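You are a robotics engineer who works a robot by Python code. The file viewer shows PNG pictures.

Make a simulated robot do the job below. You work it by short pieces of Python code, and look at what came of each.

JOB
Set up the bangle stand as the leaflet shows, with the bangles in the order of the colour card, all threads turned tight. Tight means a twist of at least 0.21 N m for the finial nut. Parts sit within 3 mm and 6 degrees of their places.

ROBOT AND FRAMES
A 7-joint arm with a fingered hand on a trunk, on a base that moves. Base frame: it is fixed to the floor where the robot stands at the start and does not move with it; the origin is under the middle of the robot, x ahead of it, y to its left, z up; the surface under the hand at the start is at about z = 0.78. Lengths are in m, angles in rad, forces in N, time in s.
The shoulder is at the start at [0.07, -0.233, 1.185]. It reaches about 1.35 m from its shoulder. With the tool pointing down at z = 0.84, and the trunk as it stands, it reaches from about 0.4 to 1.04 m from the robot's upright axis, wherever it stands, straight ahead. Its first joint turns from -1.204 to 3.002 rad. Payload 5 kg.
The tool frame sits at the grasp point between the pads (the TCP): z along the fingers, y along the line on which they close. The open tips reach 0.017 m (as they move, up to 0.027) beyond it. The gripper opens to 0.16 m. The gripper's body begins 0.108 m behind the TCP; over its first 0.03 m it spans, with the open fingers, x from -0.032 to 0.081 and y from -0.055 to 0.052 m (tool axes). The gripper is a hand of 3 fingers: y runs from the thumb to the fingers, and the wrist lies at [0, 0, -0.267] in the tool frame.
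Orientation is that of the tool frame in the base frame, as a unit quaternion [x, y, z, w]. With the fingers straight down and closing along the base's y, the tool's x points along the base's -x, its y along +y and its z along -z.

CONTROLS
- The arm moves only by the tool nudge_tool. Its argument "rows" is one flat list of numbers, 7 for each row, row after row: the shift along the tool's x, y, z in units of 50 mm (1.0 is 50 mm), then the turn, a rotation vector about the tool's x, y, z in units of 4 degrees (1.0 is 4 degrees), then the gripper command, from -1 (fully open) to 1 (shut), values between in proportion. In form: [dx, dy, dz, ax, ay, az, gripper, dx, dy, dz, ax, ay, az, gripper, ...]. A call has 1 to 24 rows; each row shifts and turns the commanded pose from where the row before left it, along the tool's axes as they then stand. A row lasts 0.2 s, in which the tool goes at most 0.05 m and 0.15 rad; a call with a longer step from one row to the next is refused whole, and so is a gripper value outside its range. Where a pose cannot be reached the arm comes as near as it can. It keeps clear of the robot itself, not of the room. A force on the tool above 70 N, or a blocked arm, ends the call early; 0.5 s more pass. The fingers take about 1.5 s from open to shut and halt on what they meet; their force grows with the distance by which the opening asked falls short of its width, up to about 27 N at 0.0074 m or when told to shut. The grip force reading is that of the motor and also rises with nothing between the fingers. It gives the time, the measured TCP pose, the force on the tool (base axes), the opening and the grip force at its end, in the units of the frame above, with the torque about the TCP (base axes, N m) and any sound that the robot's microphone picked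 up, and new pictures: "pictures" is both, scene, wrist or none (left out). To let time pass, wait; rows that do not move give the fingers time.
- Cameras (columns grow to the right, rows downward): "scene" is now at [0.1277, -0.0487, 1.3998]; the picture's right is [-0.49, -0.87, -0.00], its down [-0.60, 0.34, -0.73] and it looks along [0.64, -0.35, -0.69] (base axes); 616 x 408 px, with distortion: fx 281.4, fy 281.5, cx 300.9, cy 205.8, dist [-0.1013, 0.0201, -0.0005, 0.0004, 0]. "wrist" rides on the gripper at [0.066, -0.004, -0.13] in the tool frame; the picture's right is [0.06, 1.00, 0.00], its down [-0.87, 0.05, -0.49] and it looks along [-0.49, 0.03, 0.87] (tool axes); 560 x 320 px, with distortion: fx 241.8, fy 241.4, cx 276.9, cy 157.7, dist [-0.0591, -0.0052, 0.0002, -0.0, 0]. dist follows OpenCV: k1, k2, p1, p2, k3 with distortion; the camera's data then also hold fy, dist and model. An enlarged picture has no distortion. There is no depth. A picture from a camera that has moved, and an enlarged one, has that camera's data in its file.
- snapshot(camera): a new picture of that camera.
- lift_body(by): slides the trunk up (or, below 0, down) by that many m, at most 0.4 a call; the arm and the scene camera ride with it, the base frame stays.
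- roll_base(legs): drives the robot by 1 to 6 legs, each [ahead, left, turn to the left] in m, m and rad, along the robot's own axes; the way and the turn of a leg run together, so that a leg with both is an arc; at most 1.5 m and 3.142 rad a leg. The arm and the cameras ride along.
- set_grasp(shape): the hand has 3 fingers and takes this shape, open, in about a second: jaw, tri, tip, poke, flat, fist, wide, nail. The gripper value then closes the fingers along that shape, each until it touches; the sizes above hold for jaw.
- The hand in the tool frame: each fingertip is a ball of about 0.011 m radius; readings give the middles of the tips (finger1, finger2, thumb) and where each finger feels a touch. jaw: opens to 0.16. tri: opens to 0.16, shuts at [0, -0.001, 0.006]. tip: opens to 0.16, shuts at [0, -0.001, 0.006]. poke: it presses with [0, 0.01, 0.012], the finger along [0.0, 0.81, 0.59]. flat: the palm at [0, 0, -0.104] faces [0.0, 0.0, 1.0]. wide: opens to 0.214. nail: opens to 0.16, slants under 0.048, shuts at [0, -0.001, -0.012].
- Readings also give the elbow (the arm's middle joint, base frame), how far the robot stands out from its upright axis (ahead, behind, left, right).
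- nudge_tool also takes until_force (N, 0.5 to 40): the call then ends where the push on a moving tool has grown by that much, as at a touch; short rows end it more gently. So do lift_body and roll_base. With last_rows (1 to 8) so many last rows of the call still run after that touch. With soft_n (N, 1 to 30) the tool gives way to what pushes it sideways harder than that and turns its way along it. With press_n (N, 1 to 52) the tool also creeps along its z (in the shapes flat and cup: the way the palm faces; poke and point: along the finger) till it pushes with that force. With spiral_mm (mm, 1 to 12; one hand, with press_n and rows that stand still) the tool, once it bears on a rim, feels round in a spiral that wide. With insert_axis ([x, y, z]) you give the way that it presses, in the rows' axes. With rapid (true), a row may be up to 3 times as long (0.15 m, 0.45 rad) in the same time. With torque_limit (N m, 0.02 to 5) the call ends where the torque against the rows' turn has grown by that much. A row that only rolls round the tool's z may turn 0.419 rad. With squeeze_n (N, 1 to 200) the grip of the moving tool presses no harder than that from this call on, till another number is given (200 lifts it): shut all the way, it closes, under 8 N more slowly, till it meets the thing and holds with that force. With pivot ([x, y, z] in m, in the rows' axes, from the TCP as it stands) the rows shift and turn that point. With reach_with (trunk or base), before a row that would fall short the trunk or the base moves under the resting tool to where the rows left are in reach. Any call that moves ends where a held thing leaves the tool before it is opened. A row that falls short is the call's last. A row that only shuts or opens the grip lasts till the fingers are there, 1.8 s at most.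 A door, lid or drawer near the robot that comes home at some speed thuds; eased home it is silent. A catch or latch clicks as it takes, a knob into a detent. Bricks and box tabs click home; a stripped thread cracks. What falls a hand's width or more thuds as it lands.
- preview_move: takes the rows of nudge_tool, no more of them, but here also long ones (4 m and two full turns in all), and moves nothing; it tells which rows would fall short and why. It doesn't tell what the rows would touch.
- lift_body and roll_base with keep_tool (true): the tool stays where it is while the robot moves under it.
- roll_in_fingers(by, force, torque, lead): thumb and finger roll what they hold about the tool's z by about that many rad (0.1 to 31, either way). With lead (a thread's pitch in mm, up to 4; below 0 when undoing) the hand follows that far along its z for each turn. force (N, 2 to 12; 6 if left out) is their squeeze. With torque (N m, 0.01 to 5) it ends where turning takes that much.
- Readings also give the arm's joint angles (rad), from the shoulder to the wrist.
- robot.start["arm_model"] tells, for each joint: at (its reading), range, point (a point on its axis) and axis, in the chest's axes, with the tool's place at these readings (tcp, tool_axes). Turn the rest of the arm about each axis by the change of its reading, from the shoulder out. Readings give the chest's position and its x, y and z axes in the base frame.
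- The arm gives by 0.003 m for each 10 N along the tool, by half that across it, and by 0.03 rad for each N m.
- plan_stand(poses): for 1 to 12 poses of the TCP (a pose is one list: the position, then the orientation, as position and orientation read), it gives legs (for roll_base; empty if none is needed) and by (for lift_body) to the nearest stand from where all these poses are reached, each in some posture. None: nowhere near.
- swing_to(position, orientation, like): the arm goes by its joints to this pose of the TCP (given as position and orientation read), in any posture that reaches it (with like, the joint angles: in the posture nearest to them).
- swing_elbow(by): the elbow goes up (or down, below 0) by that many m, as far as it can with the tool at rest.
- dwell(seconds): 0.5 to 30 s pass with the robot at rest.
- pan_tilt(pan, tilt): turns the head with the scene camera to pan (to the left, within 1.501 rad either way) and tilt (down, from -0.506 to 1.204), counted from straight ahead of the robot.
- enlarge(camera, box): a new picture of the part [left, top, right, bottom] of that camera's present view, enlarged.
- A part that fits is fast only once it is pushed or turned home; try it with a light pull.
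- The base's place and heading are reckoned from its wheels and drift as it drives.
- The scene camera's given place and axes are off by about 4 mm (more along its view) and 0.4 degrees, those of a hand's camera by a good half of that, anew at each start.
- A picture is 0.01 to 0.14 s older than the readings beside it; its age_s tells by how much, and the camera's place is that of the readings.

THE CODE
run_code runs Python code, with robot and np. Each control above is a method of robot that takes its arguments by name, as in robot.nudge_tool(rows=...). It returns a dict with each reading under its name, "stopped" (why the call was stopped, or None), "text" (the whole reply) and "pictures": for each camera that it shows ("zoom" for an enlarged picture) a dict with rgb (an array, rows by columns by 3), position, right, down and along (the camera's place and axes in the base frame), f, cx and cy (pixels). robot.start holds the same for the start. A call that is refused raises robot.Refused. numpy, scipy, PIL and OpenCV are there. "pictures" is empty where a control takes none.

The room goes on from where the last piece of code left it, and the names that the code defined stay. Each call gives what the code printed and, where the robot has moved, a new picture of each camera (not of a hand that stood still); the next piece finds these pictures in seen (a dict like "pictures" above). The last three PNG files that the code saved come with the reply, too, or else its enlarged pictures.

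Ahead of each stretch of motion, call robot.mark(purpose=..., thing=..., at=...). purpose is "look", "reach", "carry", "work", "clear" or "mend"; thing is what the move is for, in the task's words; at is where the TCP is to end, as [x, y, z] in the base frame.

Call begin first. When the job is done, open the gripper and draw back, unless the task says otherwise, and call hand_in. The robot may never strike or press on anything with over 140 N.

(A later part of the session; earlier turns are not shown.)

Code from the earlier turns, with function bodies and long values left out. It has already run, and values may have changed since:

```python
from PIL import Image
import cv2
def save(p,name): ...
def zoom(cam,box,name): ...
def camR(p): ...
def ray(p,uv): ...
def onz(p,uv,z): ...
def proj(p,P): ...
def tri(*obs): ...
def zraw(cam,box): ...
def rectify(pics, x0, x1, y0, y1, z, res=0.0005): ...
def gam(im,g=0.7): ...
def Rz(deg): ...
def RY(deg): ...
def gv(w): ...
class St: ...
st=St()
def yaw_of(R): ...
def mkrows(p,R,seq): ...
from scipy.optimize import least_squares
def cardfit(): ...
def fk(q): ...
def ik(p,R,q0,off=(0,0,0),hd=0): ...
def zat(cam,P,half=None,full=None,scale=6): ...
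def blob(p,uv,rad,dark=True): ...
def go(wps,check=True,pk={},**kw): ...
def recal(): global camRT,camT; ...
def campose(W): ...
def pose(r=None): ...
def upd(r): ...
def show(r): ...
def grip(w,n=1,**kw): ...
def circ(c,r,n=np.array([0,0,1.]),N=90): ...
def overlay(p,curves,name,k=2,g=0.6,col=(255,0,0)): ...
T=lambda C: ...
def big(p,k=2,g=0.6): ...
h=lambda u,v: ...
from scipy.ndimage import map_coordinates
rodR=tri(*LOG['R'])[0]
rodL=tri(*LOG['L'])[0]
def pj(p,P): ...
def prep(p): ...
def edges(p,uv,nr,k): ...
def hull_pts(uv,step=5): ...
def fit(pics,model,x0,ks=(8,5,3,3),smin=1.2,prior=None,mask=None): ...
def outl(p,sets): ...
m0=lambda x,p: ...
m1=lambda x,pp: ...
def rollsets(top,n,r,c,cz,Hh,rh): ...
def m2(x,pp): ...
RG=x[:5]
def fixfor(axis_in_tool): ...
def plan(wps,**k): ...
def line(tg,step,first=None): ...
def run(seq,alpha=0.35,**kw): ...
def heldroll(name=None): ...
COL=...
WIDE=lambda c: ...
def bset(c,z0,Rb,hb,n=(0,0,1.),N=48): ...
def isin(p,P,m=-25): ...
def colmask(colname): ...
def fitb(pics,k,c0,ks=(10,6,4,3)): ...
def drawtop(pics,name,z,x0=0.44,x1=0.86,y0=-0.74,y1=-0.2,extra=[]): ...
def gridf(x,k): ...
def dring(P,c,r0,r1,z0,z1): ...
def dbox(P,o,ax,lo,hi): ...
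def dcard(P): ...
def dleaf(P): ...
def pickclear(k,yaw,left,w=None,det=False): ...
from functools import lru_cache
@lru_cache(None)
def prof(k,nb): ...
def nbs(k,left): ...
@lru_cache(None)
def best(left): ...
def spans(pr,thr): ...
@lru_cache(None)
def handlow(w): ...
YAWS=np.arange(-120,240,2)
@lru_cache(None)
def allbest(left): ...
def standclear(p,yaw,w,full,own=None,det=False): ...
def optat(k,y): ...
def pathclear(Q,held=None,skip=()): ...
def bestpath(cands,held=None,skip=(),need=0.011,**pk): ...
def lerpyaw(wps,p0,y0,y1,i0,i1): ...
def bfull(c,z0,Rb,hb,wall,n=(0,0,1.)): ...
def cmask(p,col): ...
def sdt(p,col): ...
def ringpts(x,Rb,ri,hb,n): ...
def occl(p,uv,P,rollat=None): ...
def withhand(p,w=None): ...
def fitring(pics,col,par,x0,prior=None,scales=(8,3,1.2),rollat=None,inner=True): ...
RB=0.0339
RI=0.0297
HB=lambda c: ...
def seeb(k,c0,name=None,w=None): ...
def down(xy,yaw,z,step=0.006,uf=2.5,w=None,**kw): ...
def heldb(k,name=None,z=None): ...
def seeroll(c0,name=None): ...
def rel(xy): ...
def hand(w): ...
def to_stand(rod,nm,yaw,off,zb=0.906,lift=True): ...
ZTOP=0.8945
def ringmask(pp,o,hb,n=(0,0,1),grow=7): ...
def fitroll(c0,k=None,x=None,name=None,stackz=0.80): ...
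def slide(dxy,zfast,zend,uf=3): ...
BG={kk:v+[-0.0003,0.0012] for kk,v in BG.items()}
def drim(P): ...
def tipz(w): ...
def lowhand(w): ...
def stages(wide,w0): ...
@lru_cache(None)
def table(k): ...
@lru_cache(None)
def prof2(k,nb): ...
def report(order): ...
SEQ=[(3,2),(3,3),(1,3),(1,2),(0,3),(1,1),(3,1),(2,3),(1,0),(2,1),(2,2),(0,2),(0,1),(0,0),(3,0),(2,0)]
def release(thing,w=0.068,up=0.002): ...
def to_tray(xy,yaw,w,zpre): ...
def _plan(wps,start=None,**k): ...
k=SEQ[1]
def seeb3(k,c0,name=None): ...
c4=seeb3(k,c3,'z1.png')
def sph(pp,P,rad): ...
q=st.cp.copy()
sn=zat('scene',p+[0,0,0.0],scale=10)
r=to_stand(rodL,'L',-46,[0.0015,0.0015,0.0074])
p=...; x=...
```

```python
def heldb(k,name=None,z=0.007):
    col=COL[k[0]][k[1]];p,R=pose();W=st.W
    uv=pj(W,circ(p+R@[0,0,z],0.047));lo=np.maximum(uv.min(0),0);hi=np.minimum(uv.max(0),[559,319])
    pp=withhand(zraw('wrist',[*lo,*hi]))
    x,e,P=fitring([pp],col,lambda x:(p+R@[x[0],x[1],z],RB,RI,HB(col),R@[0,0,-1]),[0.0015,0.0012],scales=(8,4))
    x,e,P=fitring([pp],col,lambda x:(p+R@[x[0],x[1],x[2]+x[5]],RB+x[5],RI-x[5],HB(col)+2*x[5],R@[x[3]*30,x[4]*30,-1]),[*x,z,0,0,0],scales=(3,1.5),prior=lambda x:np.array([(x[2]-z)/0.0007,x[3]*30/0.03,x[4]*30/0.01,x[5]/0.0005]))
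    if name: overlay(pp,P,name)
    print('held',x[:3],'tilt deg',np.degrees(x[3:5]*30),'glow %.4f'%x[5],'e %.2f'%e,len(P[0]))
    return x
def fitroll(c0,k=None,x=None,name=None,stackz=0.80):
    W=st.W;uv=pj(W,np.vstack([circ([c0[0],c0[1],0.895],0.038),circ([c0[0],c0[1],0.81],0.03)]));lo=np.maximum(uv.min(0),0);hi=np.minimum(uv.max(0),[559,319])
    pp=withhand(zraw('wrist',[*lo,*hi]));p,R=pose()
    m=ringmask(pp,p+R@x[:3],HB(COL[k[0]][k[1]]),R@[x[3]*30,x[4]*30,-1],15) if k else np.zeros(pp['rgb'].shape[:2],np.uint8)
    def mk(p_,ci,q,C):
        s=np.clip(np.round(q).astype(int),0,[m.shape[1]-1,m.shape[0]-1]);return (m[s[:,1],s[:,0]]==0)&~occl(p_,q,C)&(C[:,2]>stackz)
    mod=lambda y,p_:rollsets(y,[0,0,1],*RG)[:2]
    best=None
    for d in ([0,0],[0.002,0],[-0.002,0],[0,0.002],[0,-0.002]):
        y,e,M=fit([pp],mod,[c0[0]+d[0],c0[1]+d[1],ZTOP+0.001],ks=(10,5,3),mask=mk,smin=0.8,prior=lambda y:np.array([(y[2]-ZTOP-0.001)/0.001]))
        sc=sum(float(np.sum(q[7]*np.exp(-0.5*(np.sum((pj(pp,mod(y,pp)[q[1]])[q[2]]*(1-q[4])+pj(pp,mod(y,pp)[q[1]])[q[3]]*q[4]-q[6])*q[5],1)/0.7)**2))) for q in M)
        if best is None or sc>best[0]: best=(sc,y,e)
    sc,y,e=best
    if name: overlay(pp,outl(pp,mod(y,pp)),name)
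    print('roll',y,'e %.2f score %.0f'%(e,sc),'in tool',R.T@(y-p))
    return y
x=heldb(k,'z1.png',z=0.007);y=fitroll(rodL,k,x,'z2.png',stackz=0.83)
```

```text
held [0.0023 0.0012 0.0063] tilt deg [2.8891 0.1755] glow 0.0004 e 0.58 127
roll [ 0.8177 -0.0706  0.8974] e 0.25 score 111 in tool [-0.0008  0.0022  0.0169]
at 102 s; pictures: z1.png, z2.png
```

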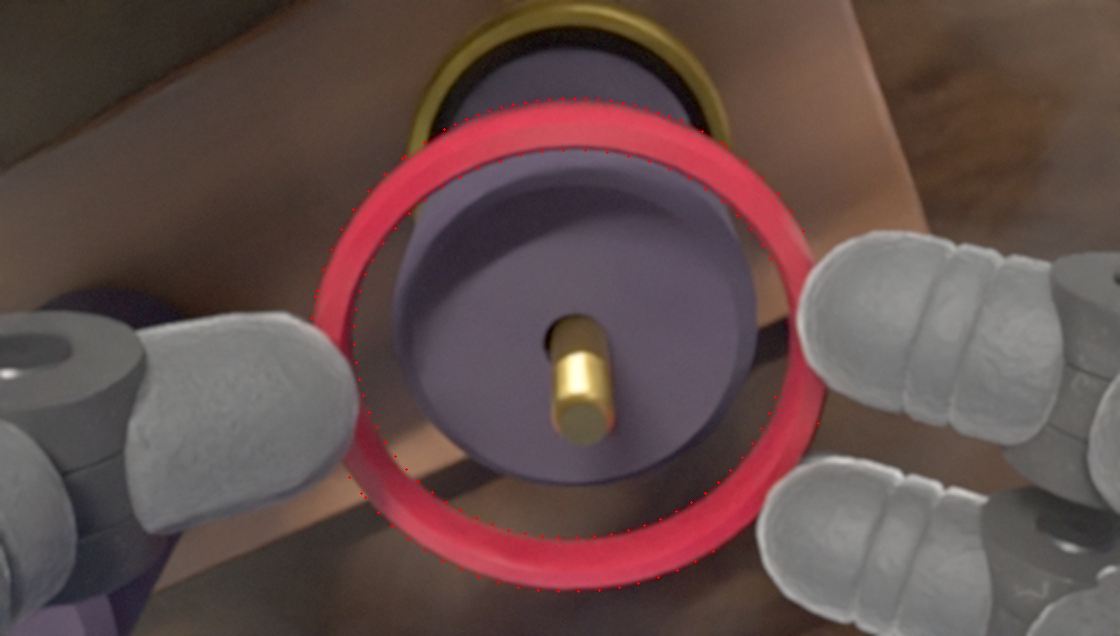

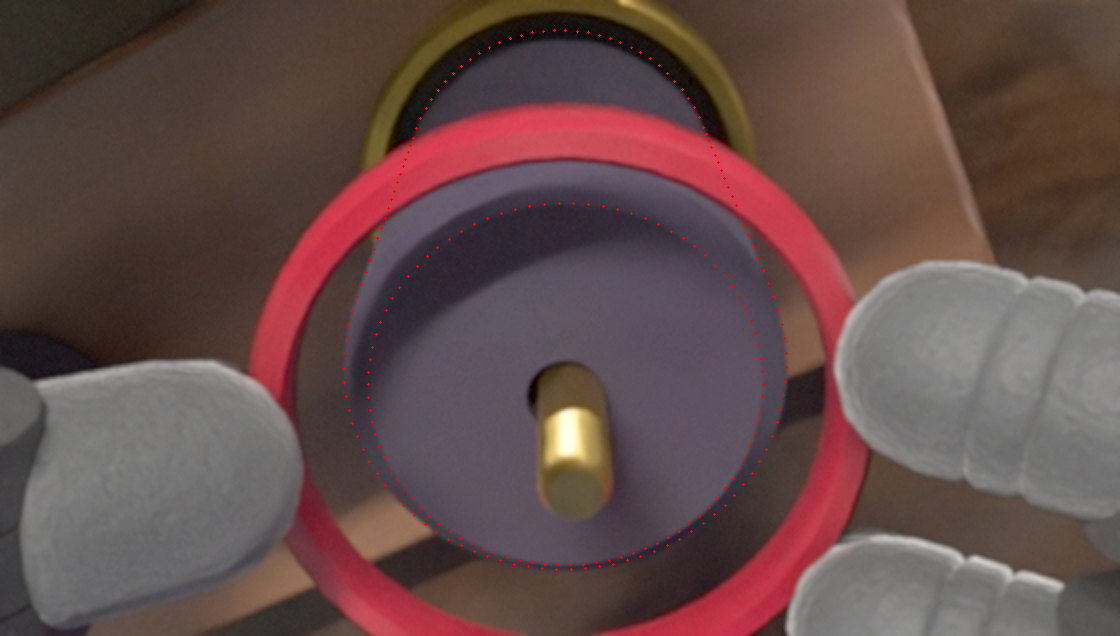

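```python
RG=RG*0.0275/RG[0];ZTOP=0.894
y=fitroll(rodL,k,x,'z2.png',stackz=0.83);p,R=pose()
want=np.array([0.0017,0.0014]);d=R.T@(y-p);dxy=(R@np.r_[d[:2]-want,0])[:2];print(dxy)
def slide(dxy,zfast,zend,uf=3):
    q=st.cp.copy();Rt=RY(round(st.yaw))@st.fix;a=q[:2]+dxy;w=st.w
    if zfast<q[2]-0.008:
        L=q[2]-0.002-zfast;n=max(2,int(np.ceil(L/0.014)));t=np.linspace(0,1,n+1)[1:];f=(1-np.cos(t*np.pi))/2
        r=run([(np.r_[a,q[2]-0.002],Rt,w)]+[(np.r_[a,q[2]-0.002-L*t],Rt,w) for t in f],alpha=0.0);show(r)
        if r['stopped']: return r
    z0=st.cp[2];n=max(1,int(np.ceil((z0-zend)/0.003)))
    r=run([(np.r_[a,z0+(zend-z0)*(i+1)/n],Rt,w) for i in range(n)],until_force=uf,alpha=0.0);show(r);return r
# stack top (camera heights): base 0.805 + gold 0.014
zend=0.805+0.014+x[2]+0.0015+(st.cp[2]-p[2])*0.5
r=slide(dxy,zend+0.004,zend);print(r['fingertips'])
wr=zraw('wrist',[190,60,370,190]);Image.fromarray(big(wr)).save('z1.png')
```

```text
roll [ 0.816  -0.0694  0.8991] e 0.84 score 61 in tool [0.0012 0.0018 0.0152]
[ 0.0006 -0.0001]
t 104.2 p [ 0.8167 -0.0737  0.8294] yaw -46.2 z [-0.0014 -0.0009] F [0.2, 0.0, 0.7] T [0.02, 0.01, 0.0] open 0.0539 gf 5.2 stop None {'touch': [[0.0087, 0.0336, 0.0044], [-0.0101, 0.0325, 0.0029], [0.0033, -0.0337, 0.0041]]}
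t 104.9 p [ 0.8171 -0.0714  0.8254] yaw -46.2 z [-0.0019 -0.0012] F [-0.1, -0.3, -0.5] T [0.0, -0.01, 0.02] open 0.0539 gf 4.9 stop None {'touch': [[0.0096, 0.032, 0.0045], [-0.0092, 0.0326, 0.0029], [0.0044, -0.0346, 0.004]]}
[[0.0155, 0.0374, -0.0069], [-0.016, 0.0366, -0.0083], [-0.0001, -0.0374, -0.0092]]
at 105 s; pictures: scene, wrist, z2.png, z1.png
```

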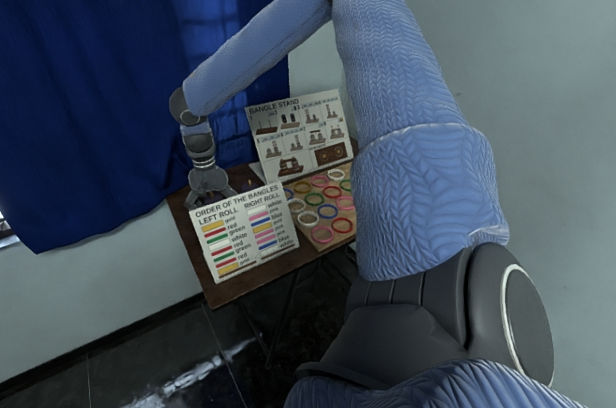

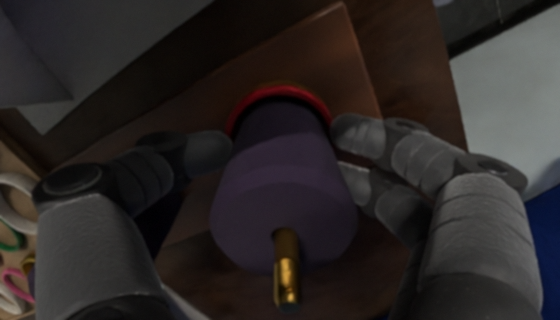

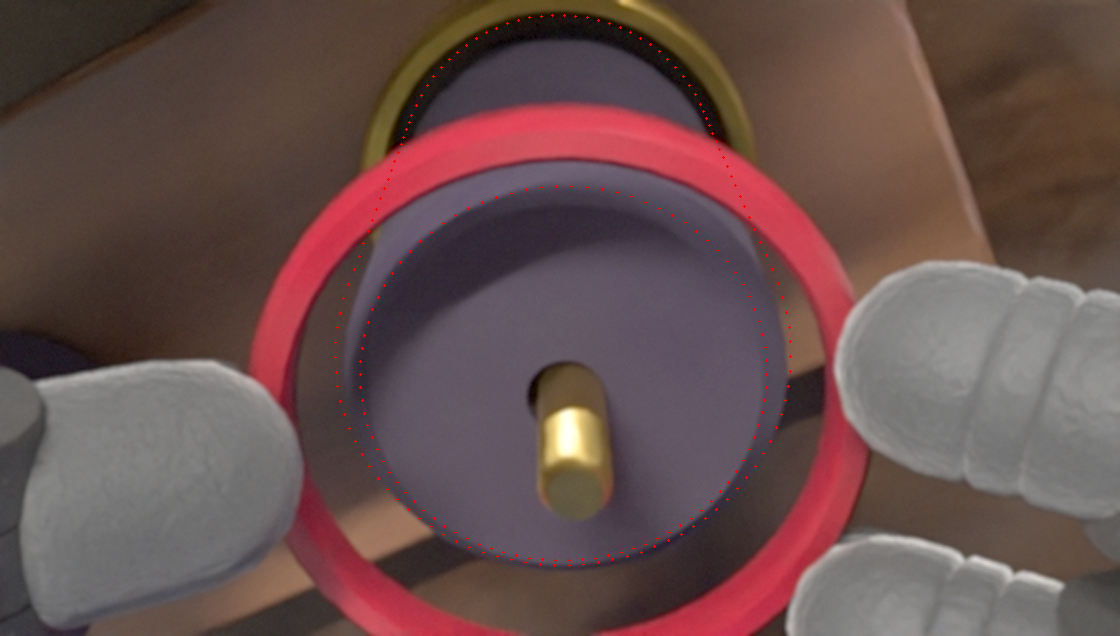

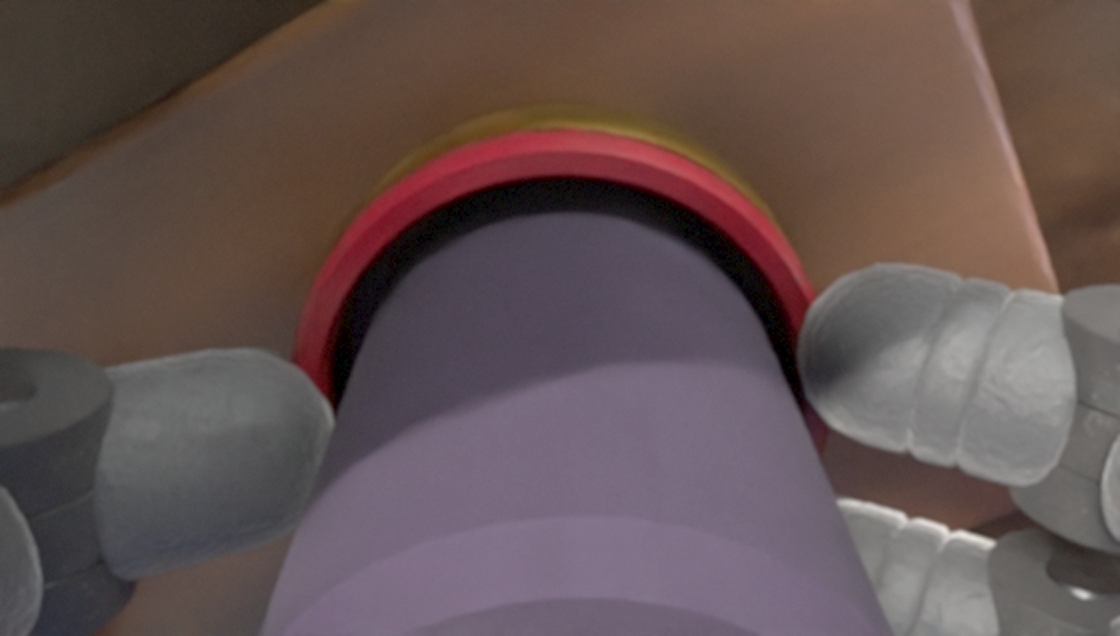

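```python
_cm=cmask
def cmask(p,col):
    if col!='roll': return _cm(p,col)
    im=cv2.GaussianBlur(np.asarray(p['rgb']).astype(np.float32),(0,0),1.3)+2
    r_,g_,b_=im[...,0],im[...,1],im[...,2]
    m=(b_/g_>1.13)&(b_/g_<1.65)&(r_/g_>0.98)&(r_/g_<1.45)&(b_/r_>0.93)
    m=cv2.morphologyEx(m.astype(np.uint8),cv2.MORPH_OPEN,np.ones((3,3),np.uint8))
    return cv2.morphologyEx(m,cv2.MORPH_CLOSE,np.ones((5,5),np.uint8))>0
def fitroll(c0,k=None,x=None,name=None,stackz=0.80):
    W=st.W;uv=pj(W,np.vstack([circ([c0[0],c0[1],0.895],0.038),circ([c0[0],c0[1],max(stackz,0.83)],0.033)]));lo=np.maximum(uv.min(0),0);hi=np.minimum(uv.max(0),[559,319])
    pp=withhand(zraw('wrist',[*lo,*hi]));p,R=pose();hh,ww=pp['rgb'].shape[:2]
    useh=k is not None and p[2]-x[2]>0.885
    m=ringmask(pp,p+R@x[:3],HB(COL[k[0]][k[1]]),R@[x[3]*30,x[4]*30,-1],13) if useh else np.zeros((hh,ww),np.uint8)
    mod=lambda y,p_:rollsets(y,[0,0,1],*RG)[:2]
    D=sdt(pp,'roll');y=np.r_[c0[:2],ZTOP]
    for sc in (10,4,1.5):
        C=mod(y,pp)[0];I,J,A,nr=hull_pts(pj(pp,C),4);P=C[I]*(1-A)+C[J]*A;q=pj(pp,P);s=np.clip(np.round(q).astype(int),0,[ww-1,hh-1])
        ok=(m[s[:,1],s[:,0]]==0)&~occl(pp,q,P)&(P[:,2]>stackz+0.012)&(q[:,0]>3)&(q[:,0]<ww-4)&(q[:,1]>3)&(q[:,1]<hh-4)
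        def f(y):
            C=mod(y,pp)[0];q=pj(pp,(C[I]*(1-A)+C[J]*A)[ok]);return np.r_[map_coordinates(D,[q[:,1],q[:,0]],order=1,mode='nearest'),(y[2]-ZTOP)/0.0003]
        jac=lambda y:np.array([(f(y+e_)-f(y-e_))/(2*e_.sum()) for e_ in np.eye(3)*2e-4]).T
        y=least_squares(f,y,jac=jac,loss='soft_l1',f_scale=sc,x_scale=0.001).x
    e0=np.median(np.abs(f(y)));y0=y.copy()
    def mk(p_,ci,q,C):
        s=np.clip(np.round(q).astype(int),0,[ww-1,hh-1]);return (m[s[:,1],s[:,0]]==0)&~occl(p_,q,C)&(C[:,2]>stackz+0.012)
    y,e,M=fit([pp],mod,y,ks=(3,2.5),mask=mk,smin=0.8,prior=lambda y:np.array([(y[2]-ZTOP)/0.0006]))
    if name: overlay(pp,outl(pp,mod(y,pp)),name)
    print('roll',y,'e %.2f/%.2f n %d'%(e0,e,ok.sum()),'mask-edge',y0-y,'in tool',R.T@(y-p))
    return y
y=fitroll(rodL,k,x,'z2.png',stackz=0.83);p,R=pose()
print('ring-roll',(p+R@x[:3])[:2]-y[:2])
```

```text
roll [ 0.819  -0.0703  0.8949] e 0.57/0.33 n 102 mask-edge [-0.     -0.0001 -0.0002] in tool [-0.0004  0.002  -0.0695]
ring-roll [-0.0026  0.0013]
at 105 s; pictures: z2.png
```

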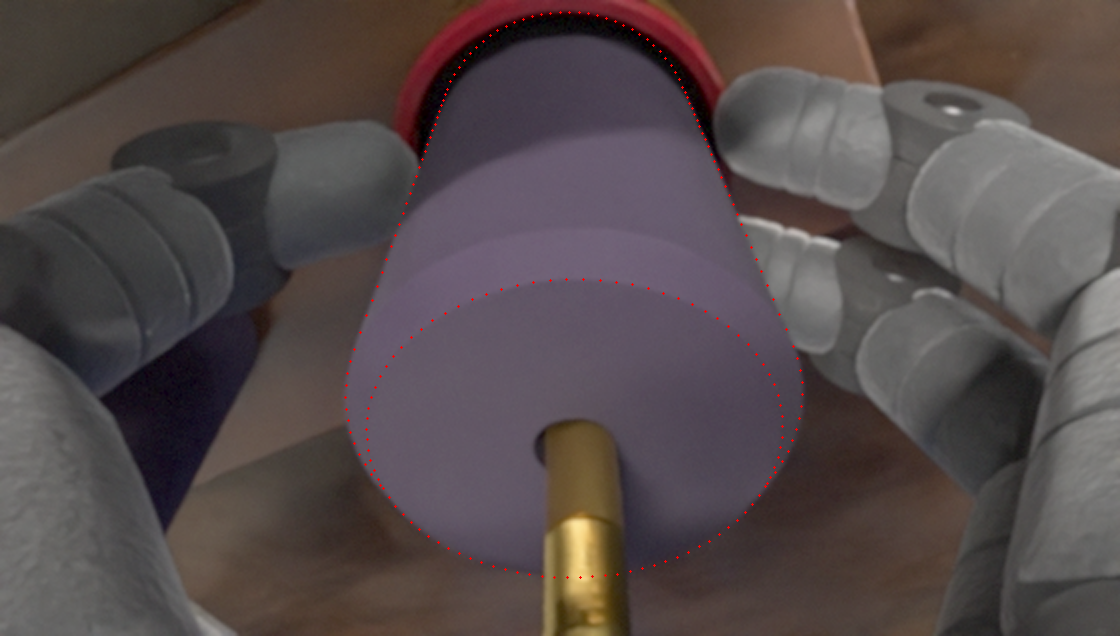

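```python
def arcfit(k,zb,roll,c0,name=None,tilt=(0,0)):
    col=COL[k[0]][k[1]];W=st.W;p,R=pose()
    uv=pj(W,circ([*c0[:2],zb+0.004],0.046));lo=np.maximum(uv.min(0),0);hi=np.minimum(uv.max(0),[559,319])
    pp=withhand(zraw('wrist',[*lo,*hi]));n=R@[tilt[0],tilt[1],-1] if any(tilt) else [0,0,1]
    x,e,P=fitring([pp],col,lambda x:([x[0],x[1],zb],RB,RI,HB(col),n),c0[:2],scales=(6,3,1.5),rollat=[roll])
    if name: overlay(pp,P,name)
    print('arc',col,'off roll',x-roll[:2],'e %.2f'%e,len(P[0]));return x
a=arcfit(k,p[2]-x[2],y,(p+R@x[:3]),'z1.png',tilt=x[3:5]*30)
d=(y[:2]-a)*0.85
q=st.cp.copy();r=run([(q+np.r_[d,0],st.cR,0)]*1,alpha=0);show(r)
r=release('red bangle',w=0.062,up=0.005)
y=fitroll(rodL,None,None,None,stackz=0.83);a=arcfit(k,0.819,y,y,'z2.png')
```

```text
arc red off roll [-0.0021  0.0014] e 1.87 61
t 105.4 p [ 0.8172 -0.0729  0.8262] yaw -46.1 z [-0.0029  0.0011] F [-0.8, -0.1, -0.2] T [0.02, 0.04, 0.0] open 0.0539 gf 4.9 stop None {'touch': [[0.0096, 0.0319, 0.0027], [-0.0088, 0.0326, 0.0035], [0.004, -0.0322, 0.0037]]}
t 106.3 p [ 0.8169 -0.0725  0.8314] yaw -46.2 z [-0.0006 -0.0003] F [0.2, -0.9, -0.1] T [-0.02, 0.0, 0.0] open 0.0586 gf 0.1 stop None {}
[[0.0146, 0.041, -0.0021], [-0.0138, 0.041, -0.0024], [0.0002, -0.0421, -0.0028]]
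roll [ 0.8174 -0.071   0.8962] e 0.73/0.24 n 102 mask-edge [ 0.0001 -0.0001 -0.0002] in tool [ 0.0008  0.0014 -0.0648]
arc red off roll [-0.0021  0.0014] e 1.49 73
at 106 s; pictures: scene, wrist, z1.png, z2.png
```

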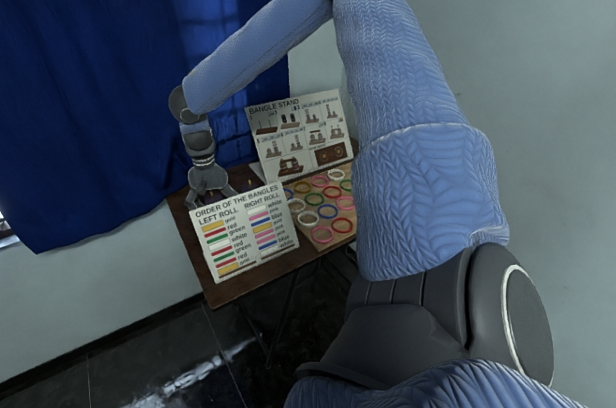

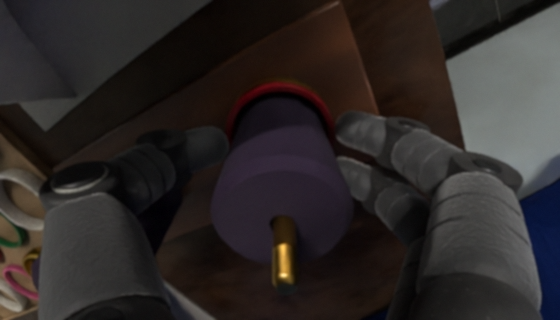

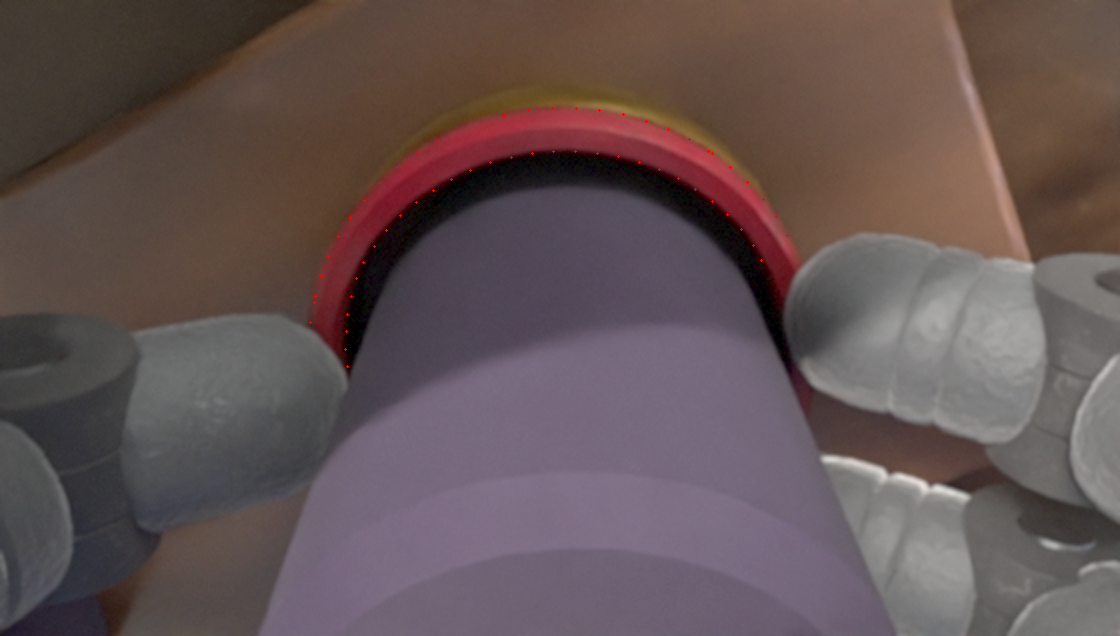

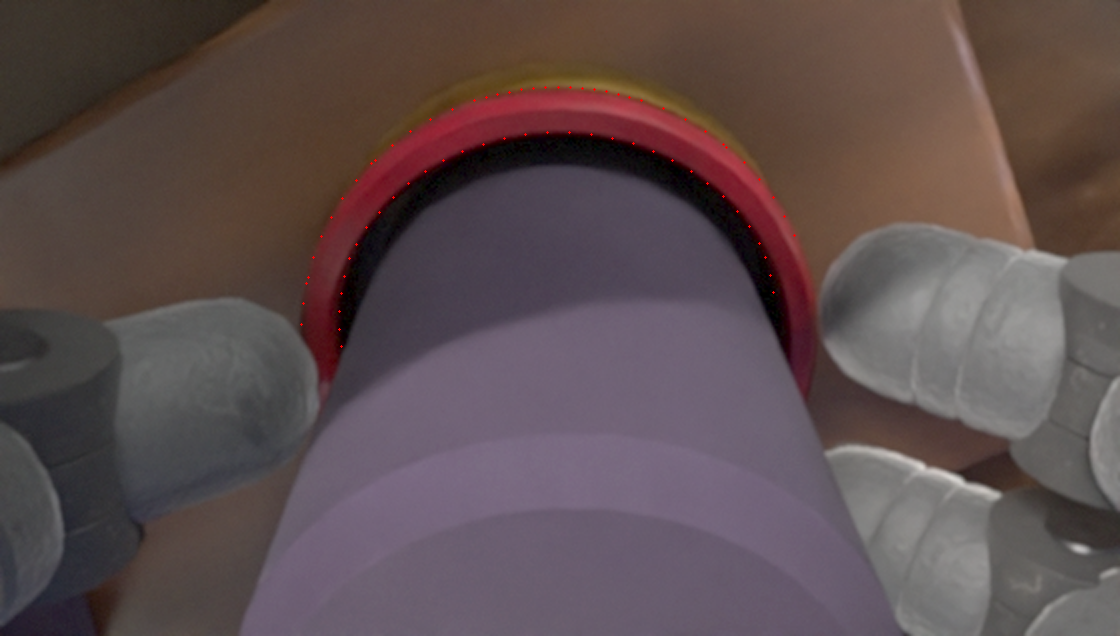

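```python
st.left.discard((3,3))
def stages(wide,w0): return [(w0,tipz(w0)+0.0126+0.003),(0.064,tipz(0.064)+0.0126),(0.0605,tipz(0.0605)+0.0126)] if wide else [(0.056,0.0087),(0.054,0.0087)]
_table=table
@lru_cache(None)
def table(k):
    o,T=_table.__wrapped__(k)
    if not WIDE(COL[k[0]][k[1]]): T['own']=np.array([np.full(len(YAWS),0.005-abs(a[2])*2-abs(a[1])) for a in o])
    return o,T
prof2.cache_clear();report(SEQ[2:])
k=SEQ[2]
robot.mark(purpose='reach',thing='green bangle',at=[*BG[k],0.795])
r=to_tray(BG[k],134,0.056,0.818);print(r['fingertips'],r['joint angles'])
c3=seeb3(k,BG[k],'z1.png');print(c3[:2]-BG[k])
```

```text
(1, 3) green 4.6 mm 132 (0.0665, 0, 0) [(132, 142), (196, 206)]
(1, 2) red 5.0 mm 128 (0.0665, 0, 0) [(126, 142), (196, 210)]
(0, 3) white 3.5 mm 132 (0.069, 0, 0) [(130, 136)]
(1, 1) green 5.0 mm 128 (0.0665, 0, 0) [(126, 134), (202, 206)]
(3, 1) red 5.0 mm 198 (0.0665, 0, 0) [(140, 142), (196, 212)]
(2, 3) gold 3.5 mm 128 (0.069, 0, 0) [(40, 130), (206, 212)]
(1, 0) white 0.7 mm 126 (0.0665, 0.002, 0.0015) [(124, 126)]
(2, 1) blue 4.7 mm 120 (0.0665, 0, 0) [(42, 122)]
(2, 2) pink 5.0 mm 126 (0.0665, 0, 0) [(-8, 212)]
(0, 2) pink 5.0 mm 126 (0.0665, 0, 0) [(120, 134)]
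(0, 1) gold 3.5 mm 132 (0.069, 0, 0) [(130, 136)]
(0, 0) blue 5.0 mm 124 (0.0665, 0, 0) [(120, 126)]
(3, 0) pink 2.8 mm 206 (0.0665, 0, 0) [(202, 210)]
(2, 0) white 3.5 mm 114 (0.069, 0, 0) [(58, 116)]
path {'card': 34, 'leaf': 100, 'R': 21, 'L': 25} 30 rows 0.65
30 rows; err [-0.0019 -0.0014  0.    ] t 113.1 p [ 0.6542 -0.5372  0.818 ] yaw 133.8 z [-0.0034  0.0031] F [-0.1, 0.2, -1.1] T [-0.01, 0.01, 0.0] open 0.0562 gf 0.0 stop None {}
[[0.0153, 0.0389, -0.0047], [-0.0149, 0.0383, -0.0046], [0.0004, -0.0401, -0.0062]] [-0.356, 2.267, -0.696, 1.7, -0.391, 0.524, -1.808]
ring [ 0.6563 -0.5404  0.7894 -0.0002] tool [0.0038 0.0007 0.0287] e 0.33 142
[ 0.0002 -0.0046]
at 113 s; pictures: scene, wrist, z1.png
```

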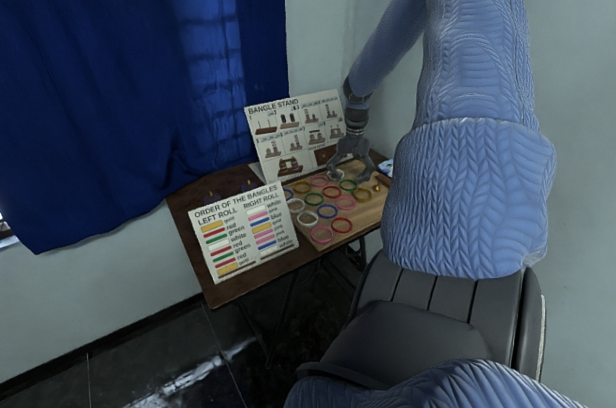

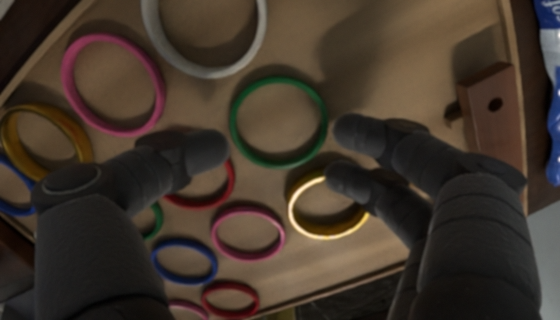

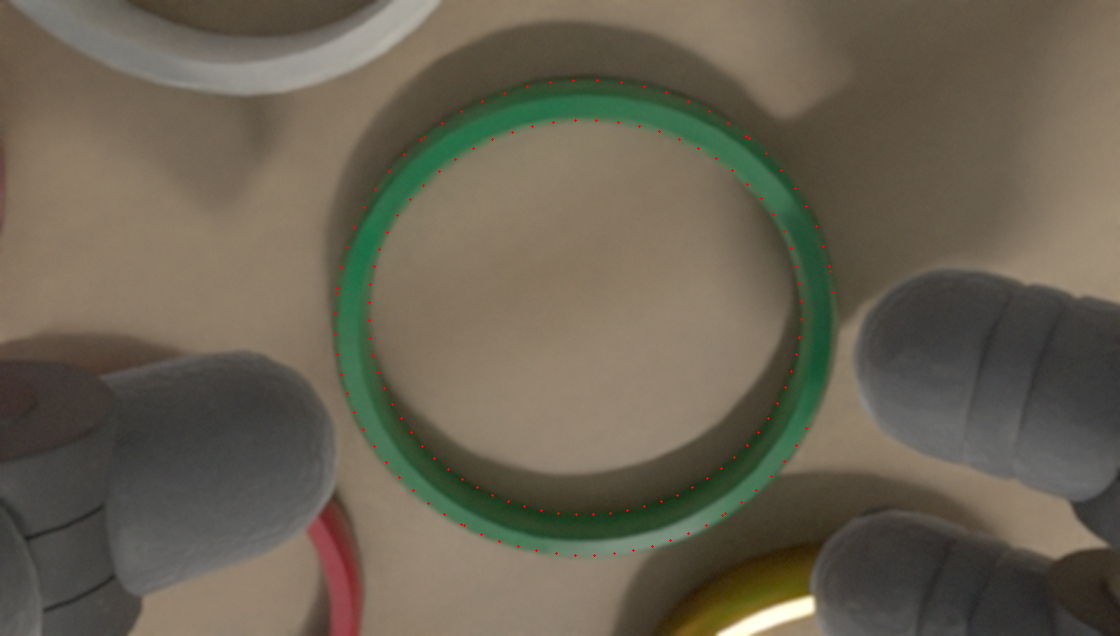

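```python
ETN=np.array([0.002,0.0008,0])
def pick_thin(k,c3,w=0.056,name='z2.png'):
    p,R=pose();yaw=round(st.yaw);Rt=RY(yaw);st.yawhint=yaw
    tgt=rel(c3[:2]-(R@ETN)[:2]);z0=st.cp[2];hz=(R.T@(c3-p))[2];D=hz-0.0078
    r=run([(np.r_[tgt,z0-d],Rt,w) for d in (0.003,0.003+(D-0.003)*0.45,0.003+(D-0.003)*0.85,D)],alpha=0)
    r=robot.nudge_tool(rows=[0,0,0,0,0,0,gv(w)]*4,press_n=2.5);upd(r);show(r)
    c5=seeb3(k,c3,name);p,R=pose();t=R.T@(c5-p)
    if not(t[2]<0.0088 and abs(t[0]-ETN[0])<0.003 and abs(t[1]-ETN[1])<0.0025): print('CHECK before closing',r['fingertips']);return False
    r=robot.nudge_tool(rows=[0,0,0,0,0,0,1]*3,press_n=2.5,squeeze_n=5);upd(r);show(r);print(r['fingertips']);st.w=0
    st.cp,_=pose();st.cR=Rt
    T=r.get('touch') or [None]*3
    dzs=[None if a is None else round(a[2]-b[2],4) for a,b in zip(T,r['fingertips'])];print('touch below centre',dzs)
    return all(d is not None and d>0.0092 for d in dzs) and 0.052<r['opening']<0.0565
ok=pick_thin(k,c3);print(ok)
x=heldb(k,'z1.png')
```

```text
t 115.4 p [ 0.6558 -0.5373  0.7962] yaw 133.8 z [-0.0012  0.0022] F [0.6, 0.0, 1.0] T [0.04, -0.01, 0.02] open 0.0561 gf 0.1 stop None {'mean force': [0.12, -0.03, 0.74], 'touch': [None, [-0.0143, 0.031, 0.0022], [-0.0007, -0.0331, 0.0025]]}
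ring [ 0.6557 -0.5392  0.7892 -0.0002] tool [0.0013 0.0013 0.007 ] e 0.26 119
t 116.7 p [ 0.6567 -0.5378  0.7954] yaw 133.8 z [-0.0012  0.0009] F [0.3, 0.8, 0.9] T [0.03, -0.01, 0.01] open 0.0527 gf 5.0 stop None {'mean force': [-0.22, 0.24, 1.74], 'touch': [[0.0086, 0.0313, 0.002], [-0.0087, 0.0304, 0.0024], [-0.0017, -0.0342, 0.0029]]}
[[0.0144, 0.0362, -0.0092], [-0.0153, 0.0361, -0.0082], [-0.0003, -0.0392, -0.0094]]
touch below centre [0.0112, 0.0106, 0.0123]
True
held [0.0008 0.0004 0.0056] tilt deg [-1.169 -0.246] glow -0.0003 e 0.32 118
at 117 s; pictures: scene, wrist, z2.png, z1.png
```

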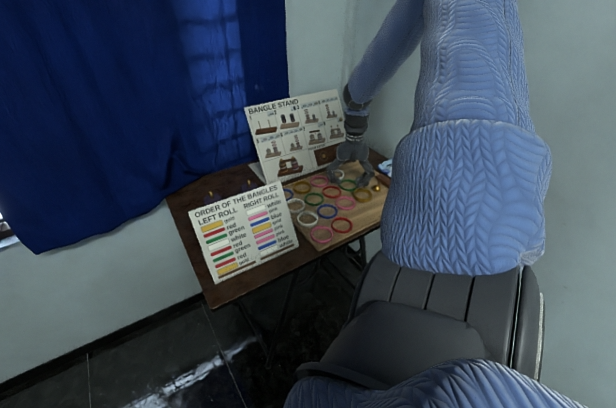

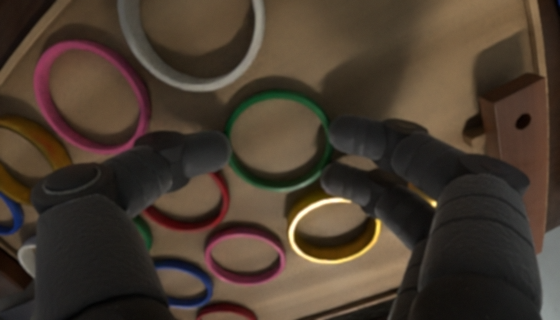

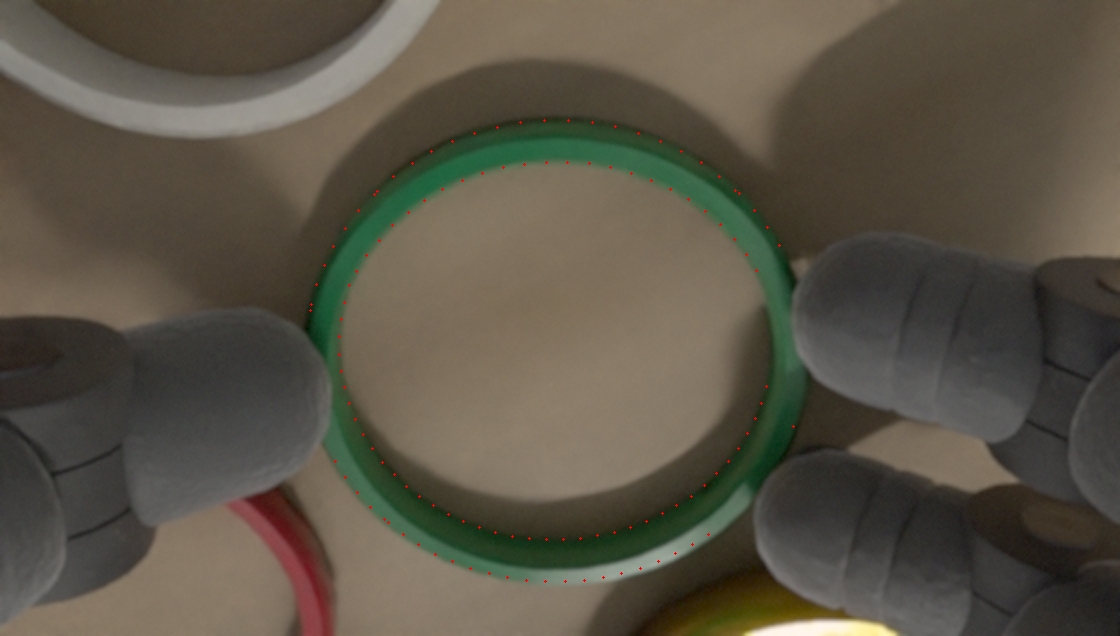

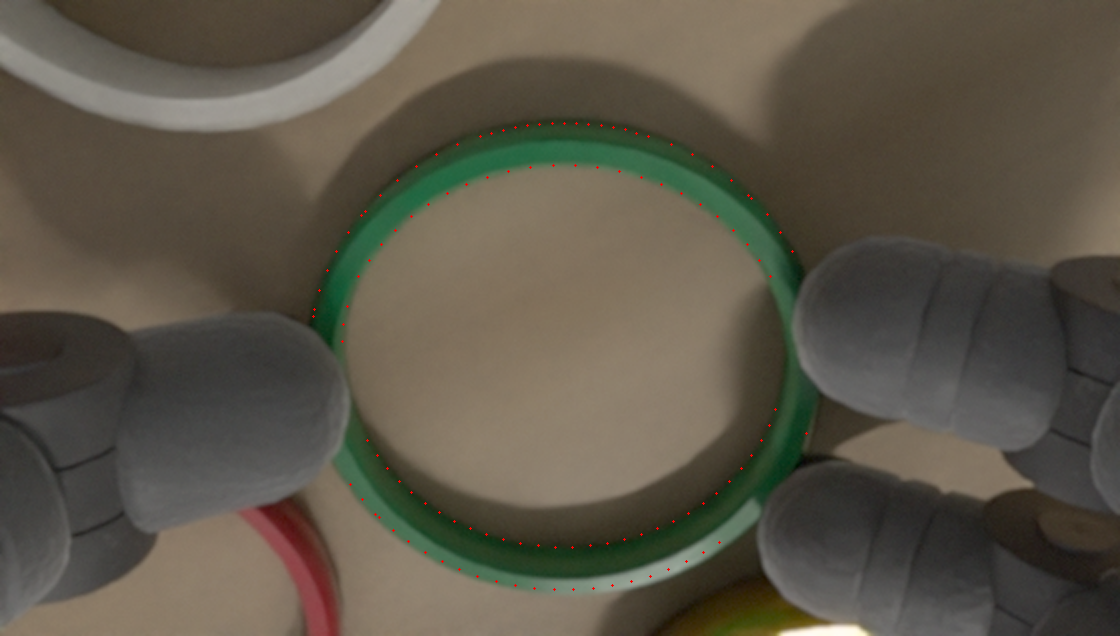

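```python
st.stack={'L':0.805+0.014+0.0075,'R':0.805}
ROD={'L':rodL.copy(),'R':rodR.copy()}
EB=np.array([0.002,0.0014])   # camera's bias in the tool frame
TRUE={'L':rodL[:2]+[0.0,-0.0012]-(RY(-46)@np.r_[EB,0])[:2]*0.5,'R':np.array([0.7857,-0.184])-(RY(-14)@np.r_[EB,0])[:2]*0.8}
print(TRUE)
def carry(k,nm,yaw,x):
    col=COL[k[0]][k[1]]
    robot.mark(purpose='carry',thing='%s bangle onto the %s roll'%(col,'left' if nm=='L' else 'right'),at=[*TRUE[nm],st.stack[nm]+0.008])
    print({a:round(b*1000) for a,b in standclear(np.r_[TRUE[nm],st.stack[nm]+0.007],yaw,st.r['opening'],['L'] if nm=='R' else [],nm,True).items()})
    r=to_stand(np.r_[TRUE[nm],0],nm,yaw,[0,0,x[2]])
    if r['stopped']: return None,None
    x=heldb(k,None,z=x[2]+0.0005)
    y=fitroll(TRUE[nm]+(pose()[1]@np.r_[EB,0])[:2],k,x,'z2.png',stackz=st.stack[nm])
    return x,y
x,y=carry(k,'L',136,x)
```

```text
{'L': array([ 0.8164, -0.0724]), 'R': array([ 0.787 , -0.1855])}
{'card': 21, 'leaf': 186, 'R': 7}
path {'card': 38, 'leaf': 104, 'L': 16, 'R': 24} 17 rows 0.61
18 rows; err [-0.0021 -0.0012 -0.0033] t 120.7 p [ 0.8142 -0.0737  0.9083] yaw 136.0 z [0.0013 0.0027] F [-0.8, 0.2, 0.4] T [-0.01, -0.02, -0.02] open 0.0527 gf 4.9 stop None {'touch': [[0.0089, 0.0305, 0.0011], [-0.0087, 0.0305, 0.0025], [-0.0024, -0.0346, 0.0043]]}
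held [0.0005 0.0006 0.0055] tilt deg [-0.4504 -0.4131] glow 0.0000 e 0.75 119
roll [ 0.8153 -0.0739  0.894 ] e 1.03/0.29 n 55 mask-edge [-0.0008  0.0004 -0.0017] in tool [ 0.0009 -0.0006  0.0143]
at 121 s; pictures: scene, wrist, z2.png
```

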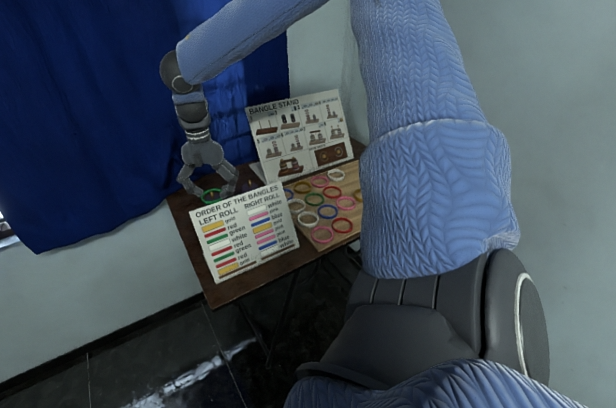

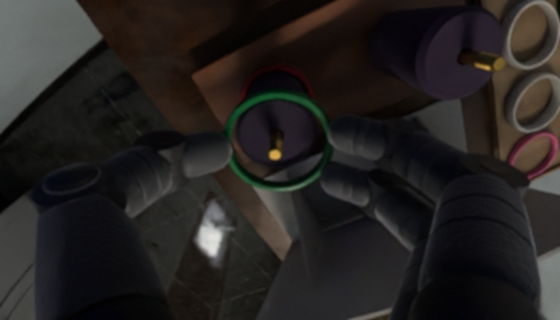

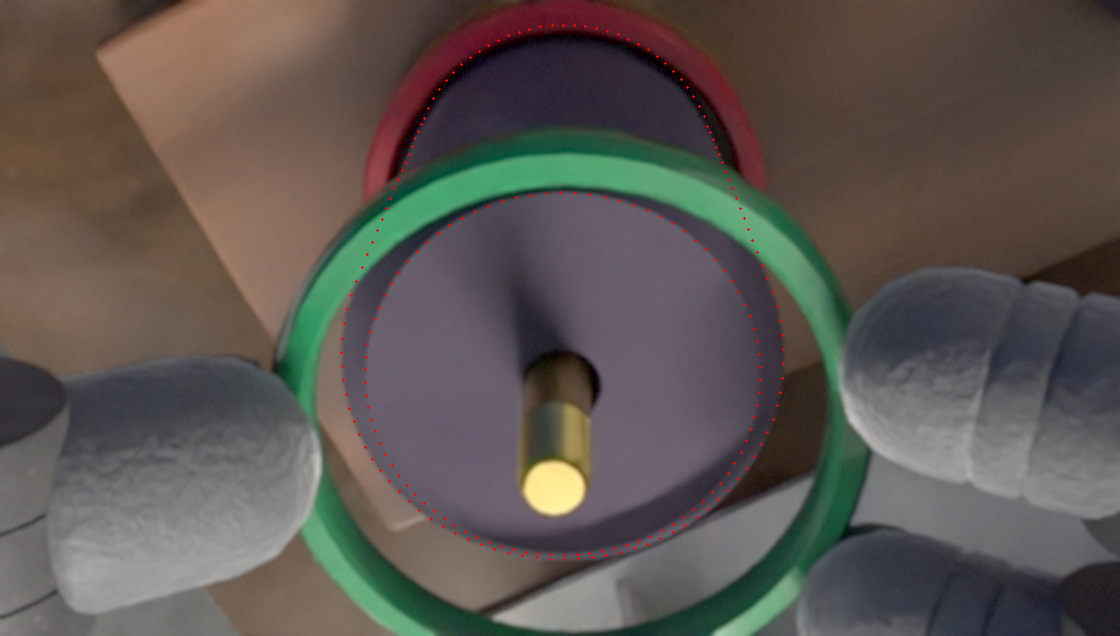

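```python
def place(k,nm,x,y,extra=0.0):
    col=COL[k[0]][k[1]];p,R=pose();d=R.T@(y-p);F=np.array(st.r['fingertips'])
    if WIDE(col): want=x[:2]
    else:
        yf=F[:2,1].mean();yc=(0.015**2+yf**2-F[2,1]**2)/(2*(yf-F[2,1]));want=0.65*x[:2]+0.35*(np.array([0,yc])+EB)
    dxy=(R@np.r_[d[:2]-want,0])[:2];print('correct',dxy)
    ztop=0.5*(y[2]+ZTOP+0.0005)
    D=(p[2]-ztop)+(0.8945-st.stack[nm])-x[2]+extra
    zend=max(st.cp[2]-D,0.8165)
    r=slide(dxy,zend+0.005,zend,uf=2.5)
    y2=fitroll(y,None,None,None,stackz=st.stack[nm]+0.012);p,R=pose();d=R.T@(y2-p)
    print('roll-ring in tool',d[:2]-x[:2])
    return y2,d[:2]-want
def letgo(k,nm,y2):
    col=COL[k[0]][k[1]]
    r=release(col+' bangle',w=0.068 if WIDE(col) else 0.062,up=0.004 if WIDE(col) else 0.005)
    y3=fitroll(y2,None,None,None,stackz=st.stack[nm]+0.012)
    a=arcfit(k,st.stack[nm]+(y3[2]-0.8945),y3,y3,'z3.png')
    st.stack[nm]+=HB(col);st.left.discard(k)
y2,res=place(k,'L',x,y)
if np.linalg.norm(res)<0.0016 and st.r['grasp_force']>2: letgo(k,'L',y2)
```

```text
correct [0.0009 0.0011]
t 122.3 p [ 0.8176 -0.0729  0.8372] yaw 135.9 z [ 0.0042 -0.0029] F [-0.3, 1.0, -0.3] T [-0.02, 0.0, -0.02] open 0.0527 gf 5.4 stop None {'touch': [[0.009, 0.0309, 0.0013], [-0.0086, 0.0306, 0.0019], [-0.0027, -0.0346, 0.0043]]}
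t 123.1 p [ 0.8185 -0.0723  0.8333] yaw 136.0 z [ 0.0035 -0.0026] F [-0.6, -0.4, 0.8] T [0.03, 0.03, -0.02] open 0.0527 gf 5.6 stop None {'touch': [[0.0095, 0.0307, 0.0021], [-0.0092, 0.0315, 0.002], [-0.0033, -0.0355, 0.004]]}
roll [ 0.8168 -0.0736  0.8948] e 0.62/0.22 n 94 mask-edge [-0.0004  0.     -0.0006] in tool [-0.0001  0.0021 -0.0615]
roll-ring in tool [-0.0006  0.0015]
at 123 s; pictures: scene, wrist, 372_zoom.png
```

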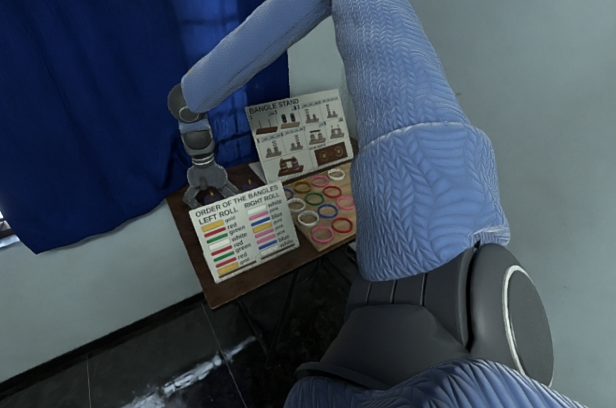

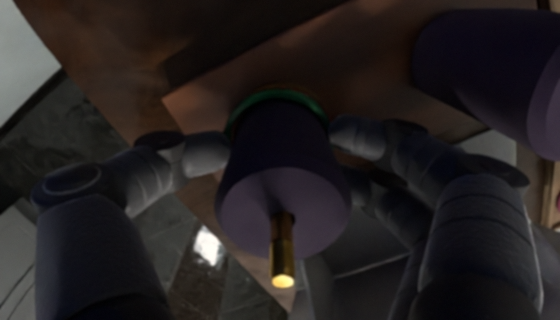

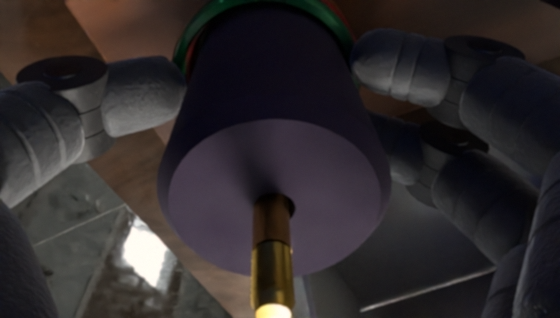

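```python
OBS={'L':[np.array([0.8164,-0.0717])-(RY(-50)@np.r_[EB,0])[:2],np.array([0.819,-0.0703])-(RY(-46)@np.r_[EB,0])[:2],np.array([0.8174,-0.071])-(RY(-46)@np.r_[EB,0])[:2],np.array([0.8153,-0.0739])-(RY(136)@np.r_[EB,0])[:2],np.array([0.8168,-0.0736])-(RY(136)@np.r_[EB,0])[:2]],'R':[TRUE['R']]}
print(np.array(OBS['L']))
_fitroll=fitroll
def fitroll(c0,*a,**kw):
    y=_fitroll(c0,*a,**kw);nm='L' if y[1]>-0.13 else 'R';t=y[:2]-(pose()[1]@np.r_[EB,0])[:2]
    if np.linalg.norm(t-TRUE[nm])<0.006: OBS[nm].append(t);TRUE[nm]=np.mean(OBS[nm][-10:],0)
    return y
letgo(k,'L',y2)
BT={kk:v+[0,-0.0015] for kk,v in BG.items()}
def approach(i,yaw):
    k=SEQ[i];col=COL[k[0]][k[1]]
    robot.mark(purpose='reach',thing=col+' bangle',at=[*BT[k],0.796])
    r=to_tray(BT[k],yaw,0.068 if WIDE(col) else 0.056,0.826 if WIDE(col) else 0.818)
    c3=seeb3(k,BT[k]+(pose()[1]@np.r_[EB,0])[:2],'z1.png');print('vs grid',c3[:2]-(pose()[1]@np.r_[EB,0])[:2]-BT[k]);return k,c3
k,c3=approach(3,132)
```

```text
[[ 0.8166 -0.0741]
 [ 0.8194 -0.0727]
 [ 0.8178 -0.0734]
 [ 0.8148 -0.0715]
 [ 0.8163 -0.0712]]
t 124.0 p [ 0.8187 -0.0709  0.8395] yaw 136.0 z [ 0.0032 -0.0039] F [-0.4, 1.0, 0.4] T [-0.03, 0.02, 0.01] open 0.0579 gf 0.1 stop None {}
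[[0.0151, 0.0413, -0.0021], [-0.0155, 0.0413, -0.0019], [-0.0004, -0.043, -0.0034]]
roll [ 0.8172 -0.0729  0.895 ] e 0.72/0.25 n 90 mask-edge [-0.0005  0.0001 -0.0008] in tool [ 0.0006  0.0024 -0.0555]
arc green off roll [0.0005 0.0012] e 0.42 64
path {'card': 23, 'leaf': 107, 'R': 11, 'L': 30} 17 rows 0.58
17 rows; err [-0.0017 -0.0003  0.0021] t 127.8 p [ 0.6702 -0.4604  0.8201] yaw 131.9 z [-0.0028  0.004 ] F [0.4, 0.1, 0.4] T [0.02, 0.05, 0.01] open 0.0562 gf 0.1 stop None {}
ring [ 0.672  -0.4614  0.7892  0.    ] tool [ 0.0021 -0.0007  0.0308] e 0.27 143
vs grid [-0.0002  0.0011]
at 128 s; pictures: scene, wrist, z3.png, z1.png
```

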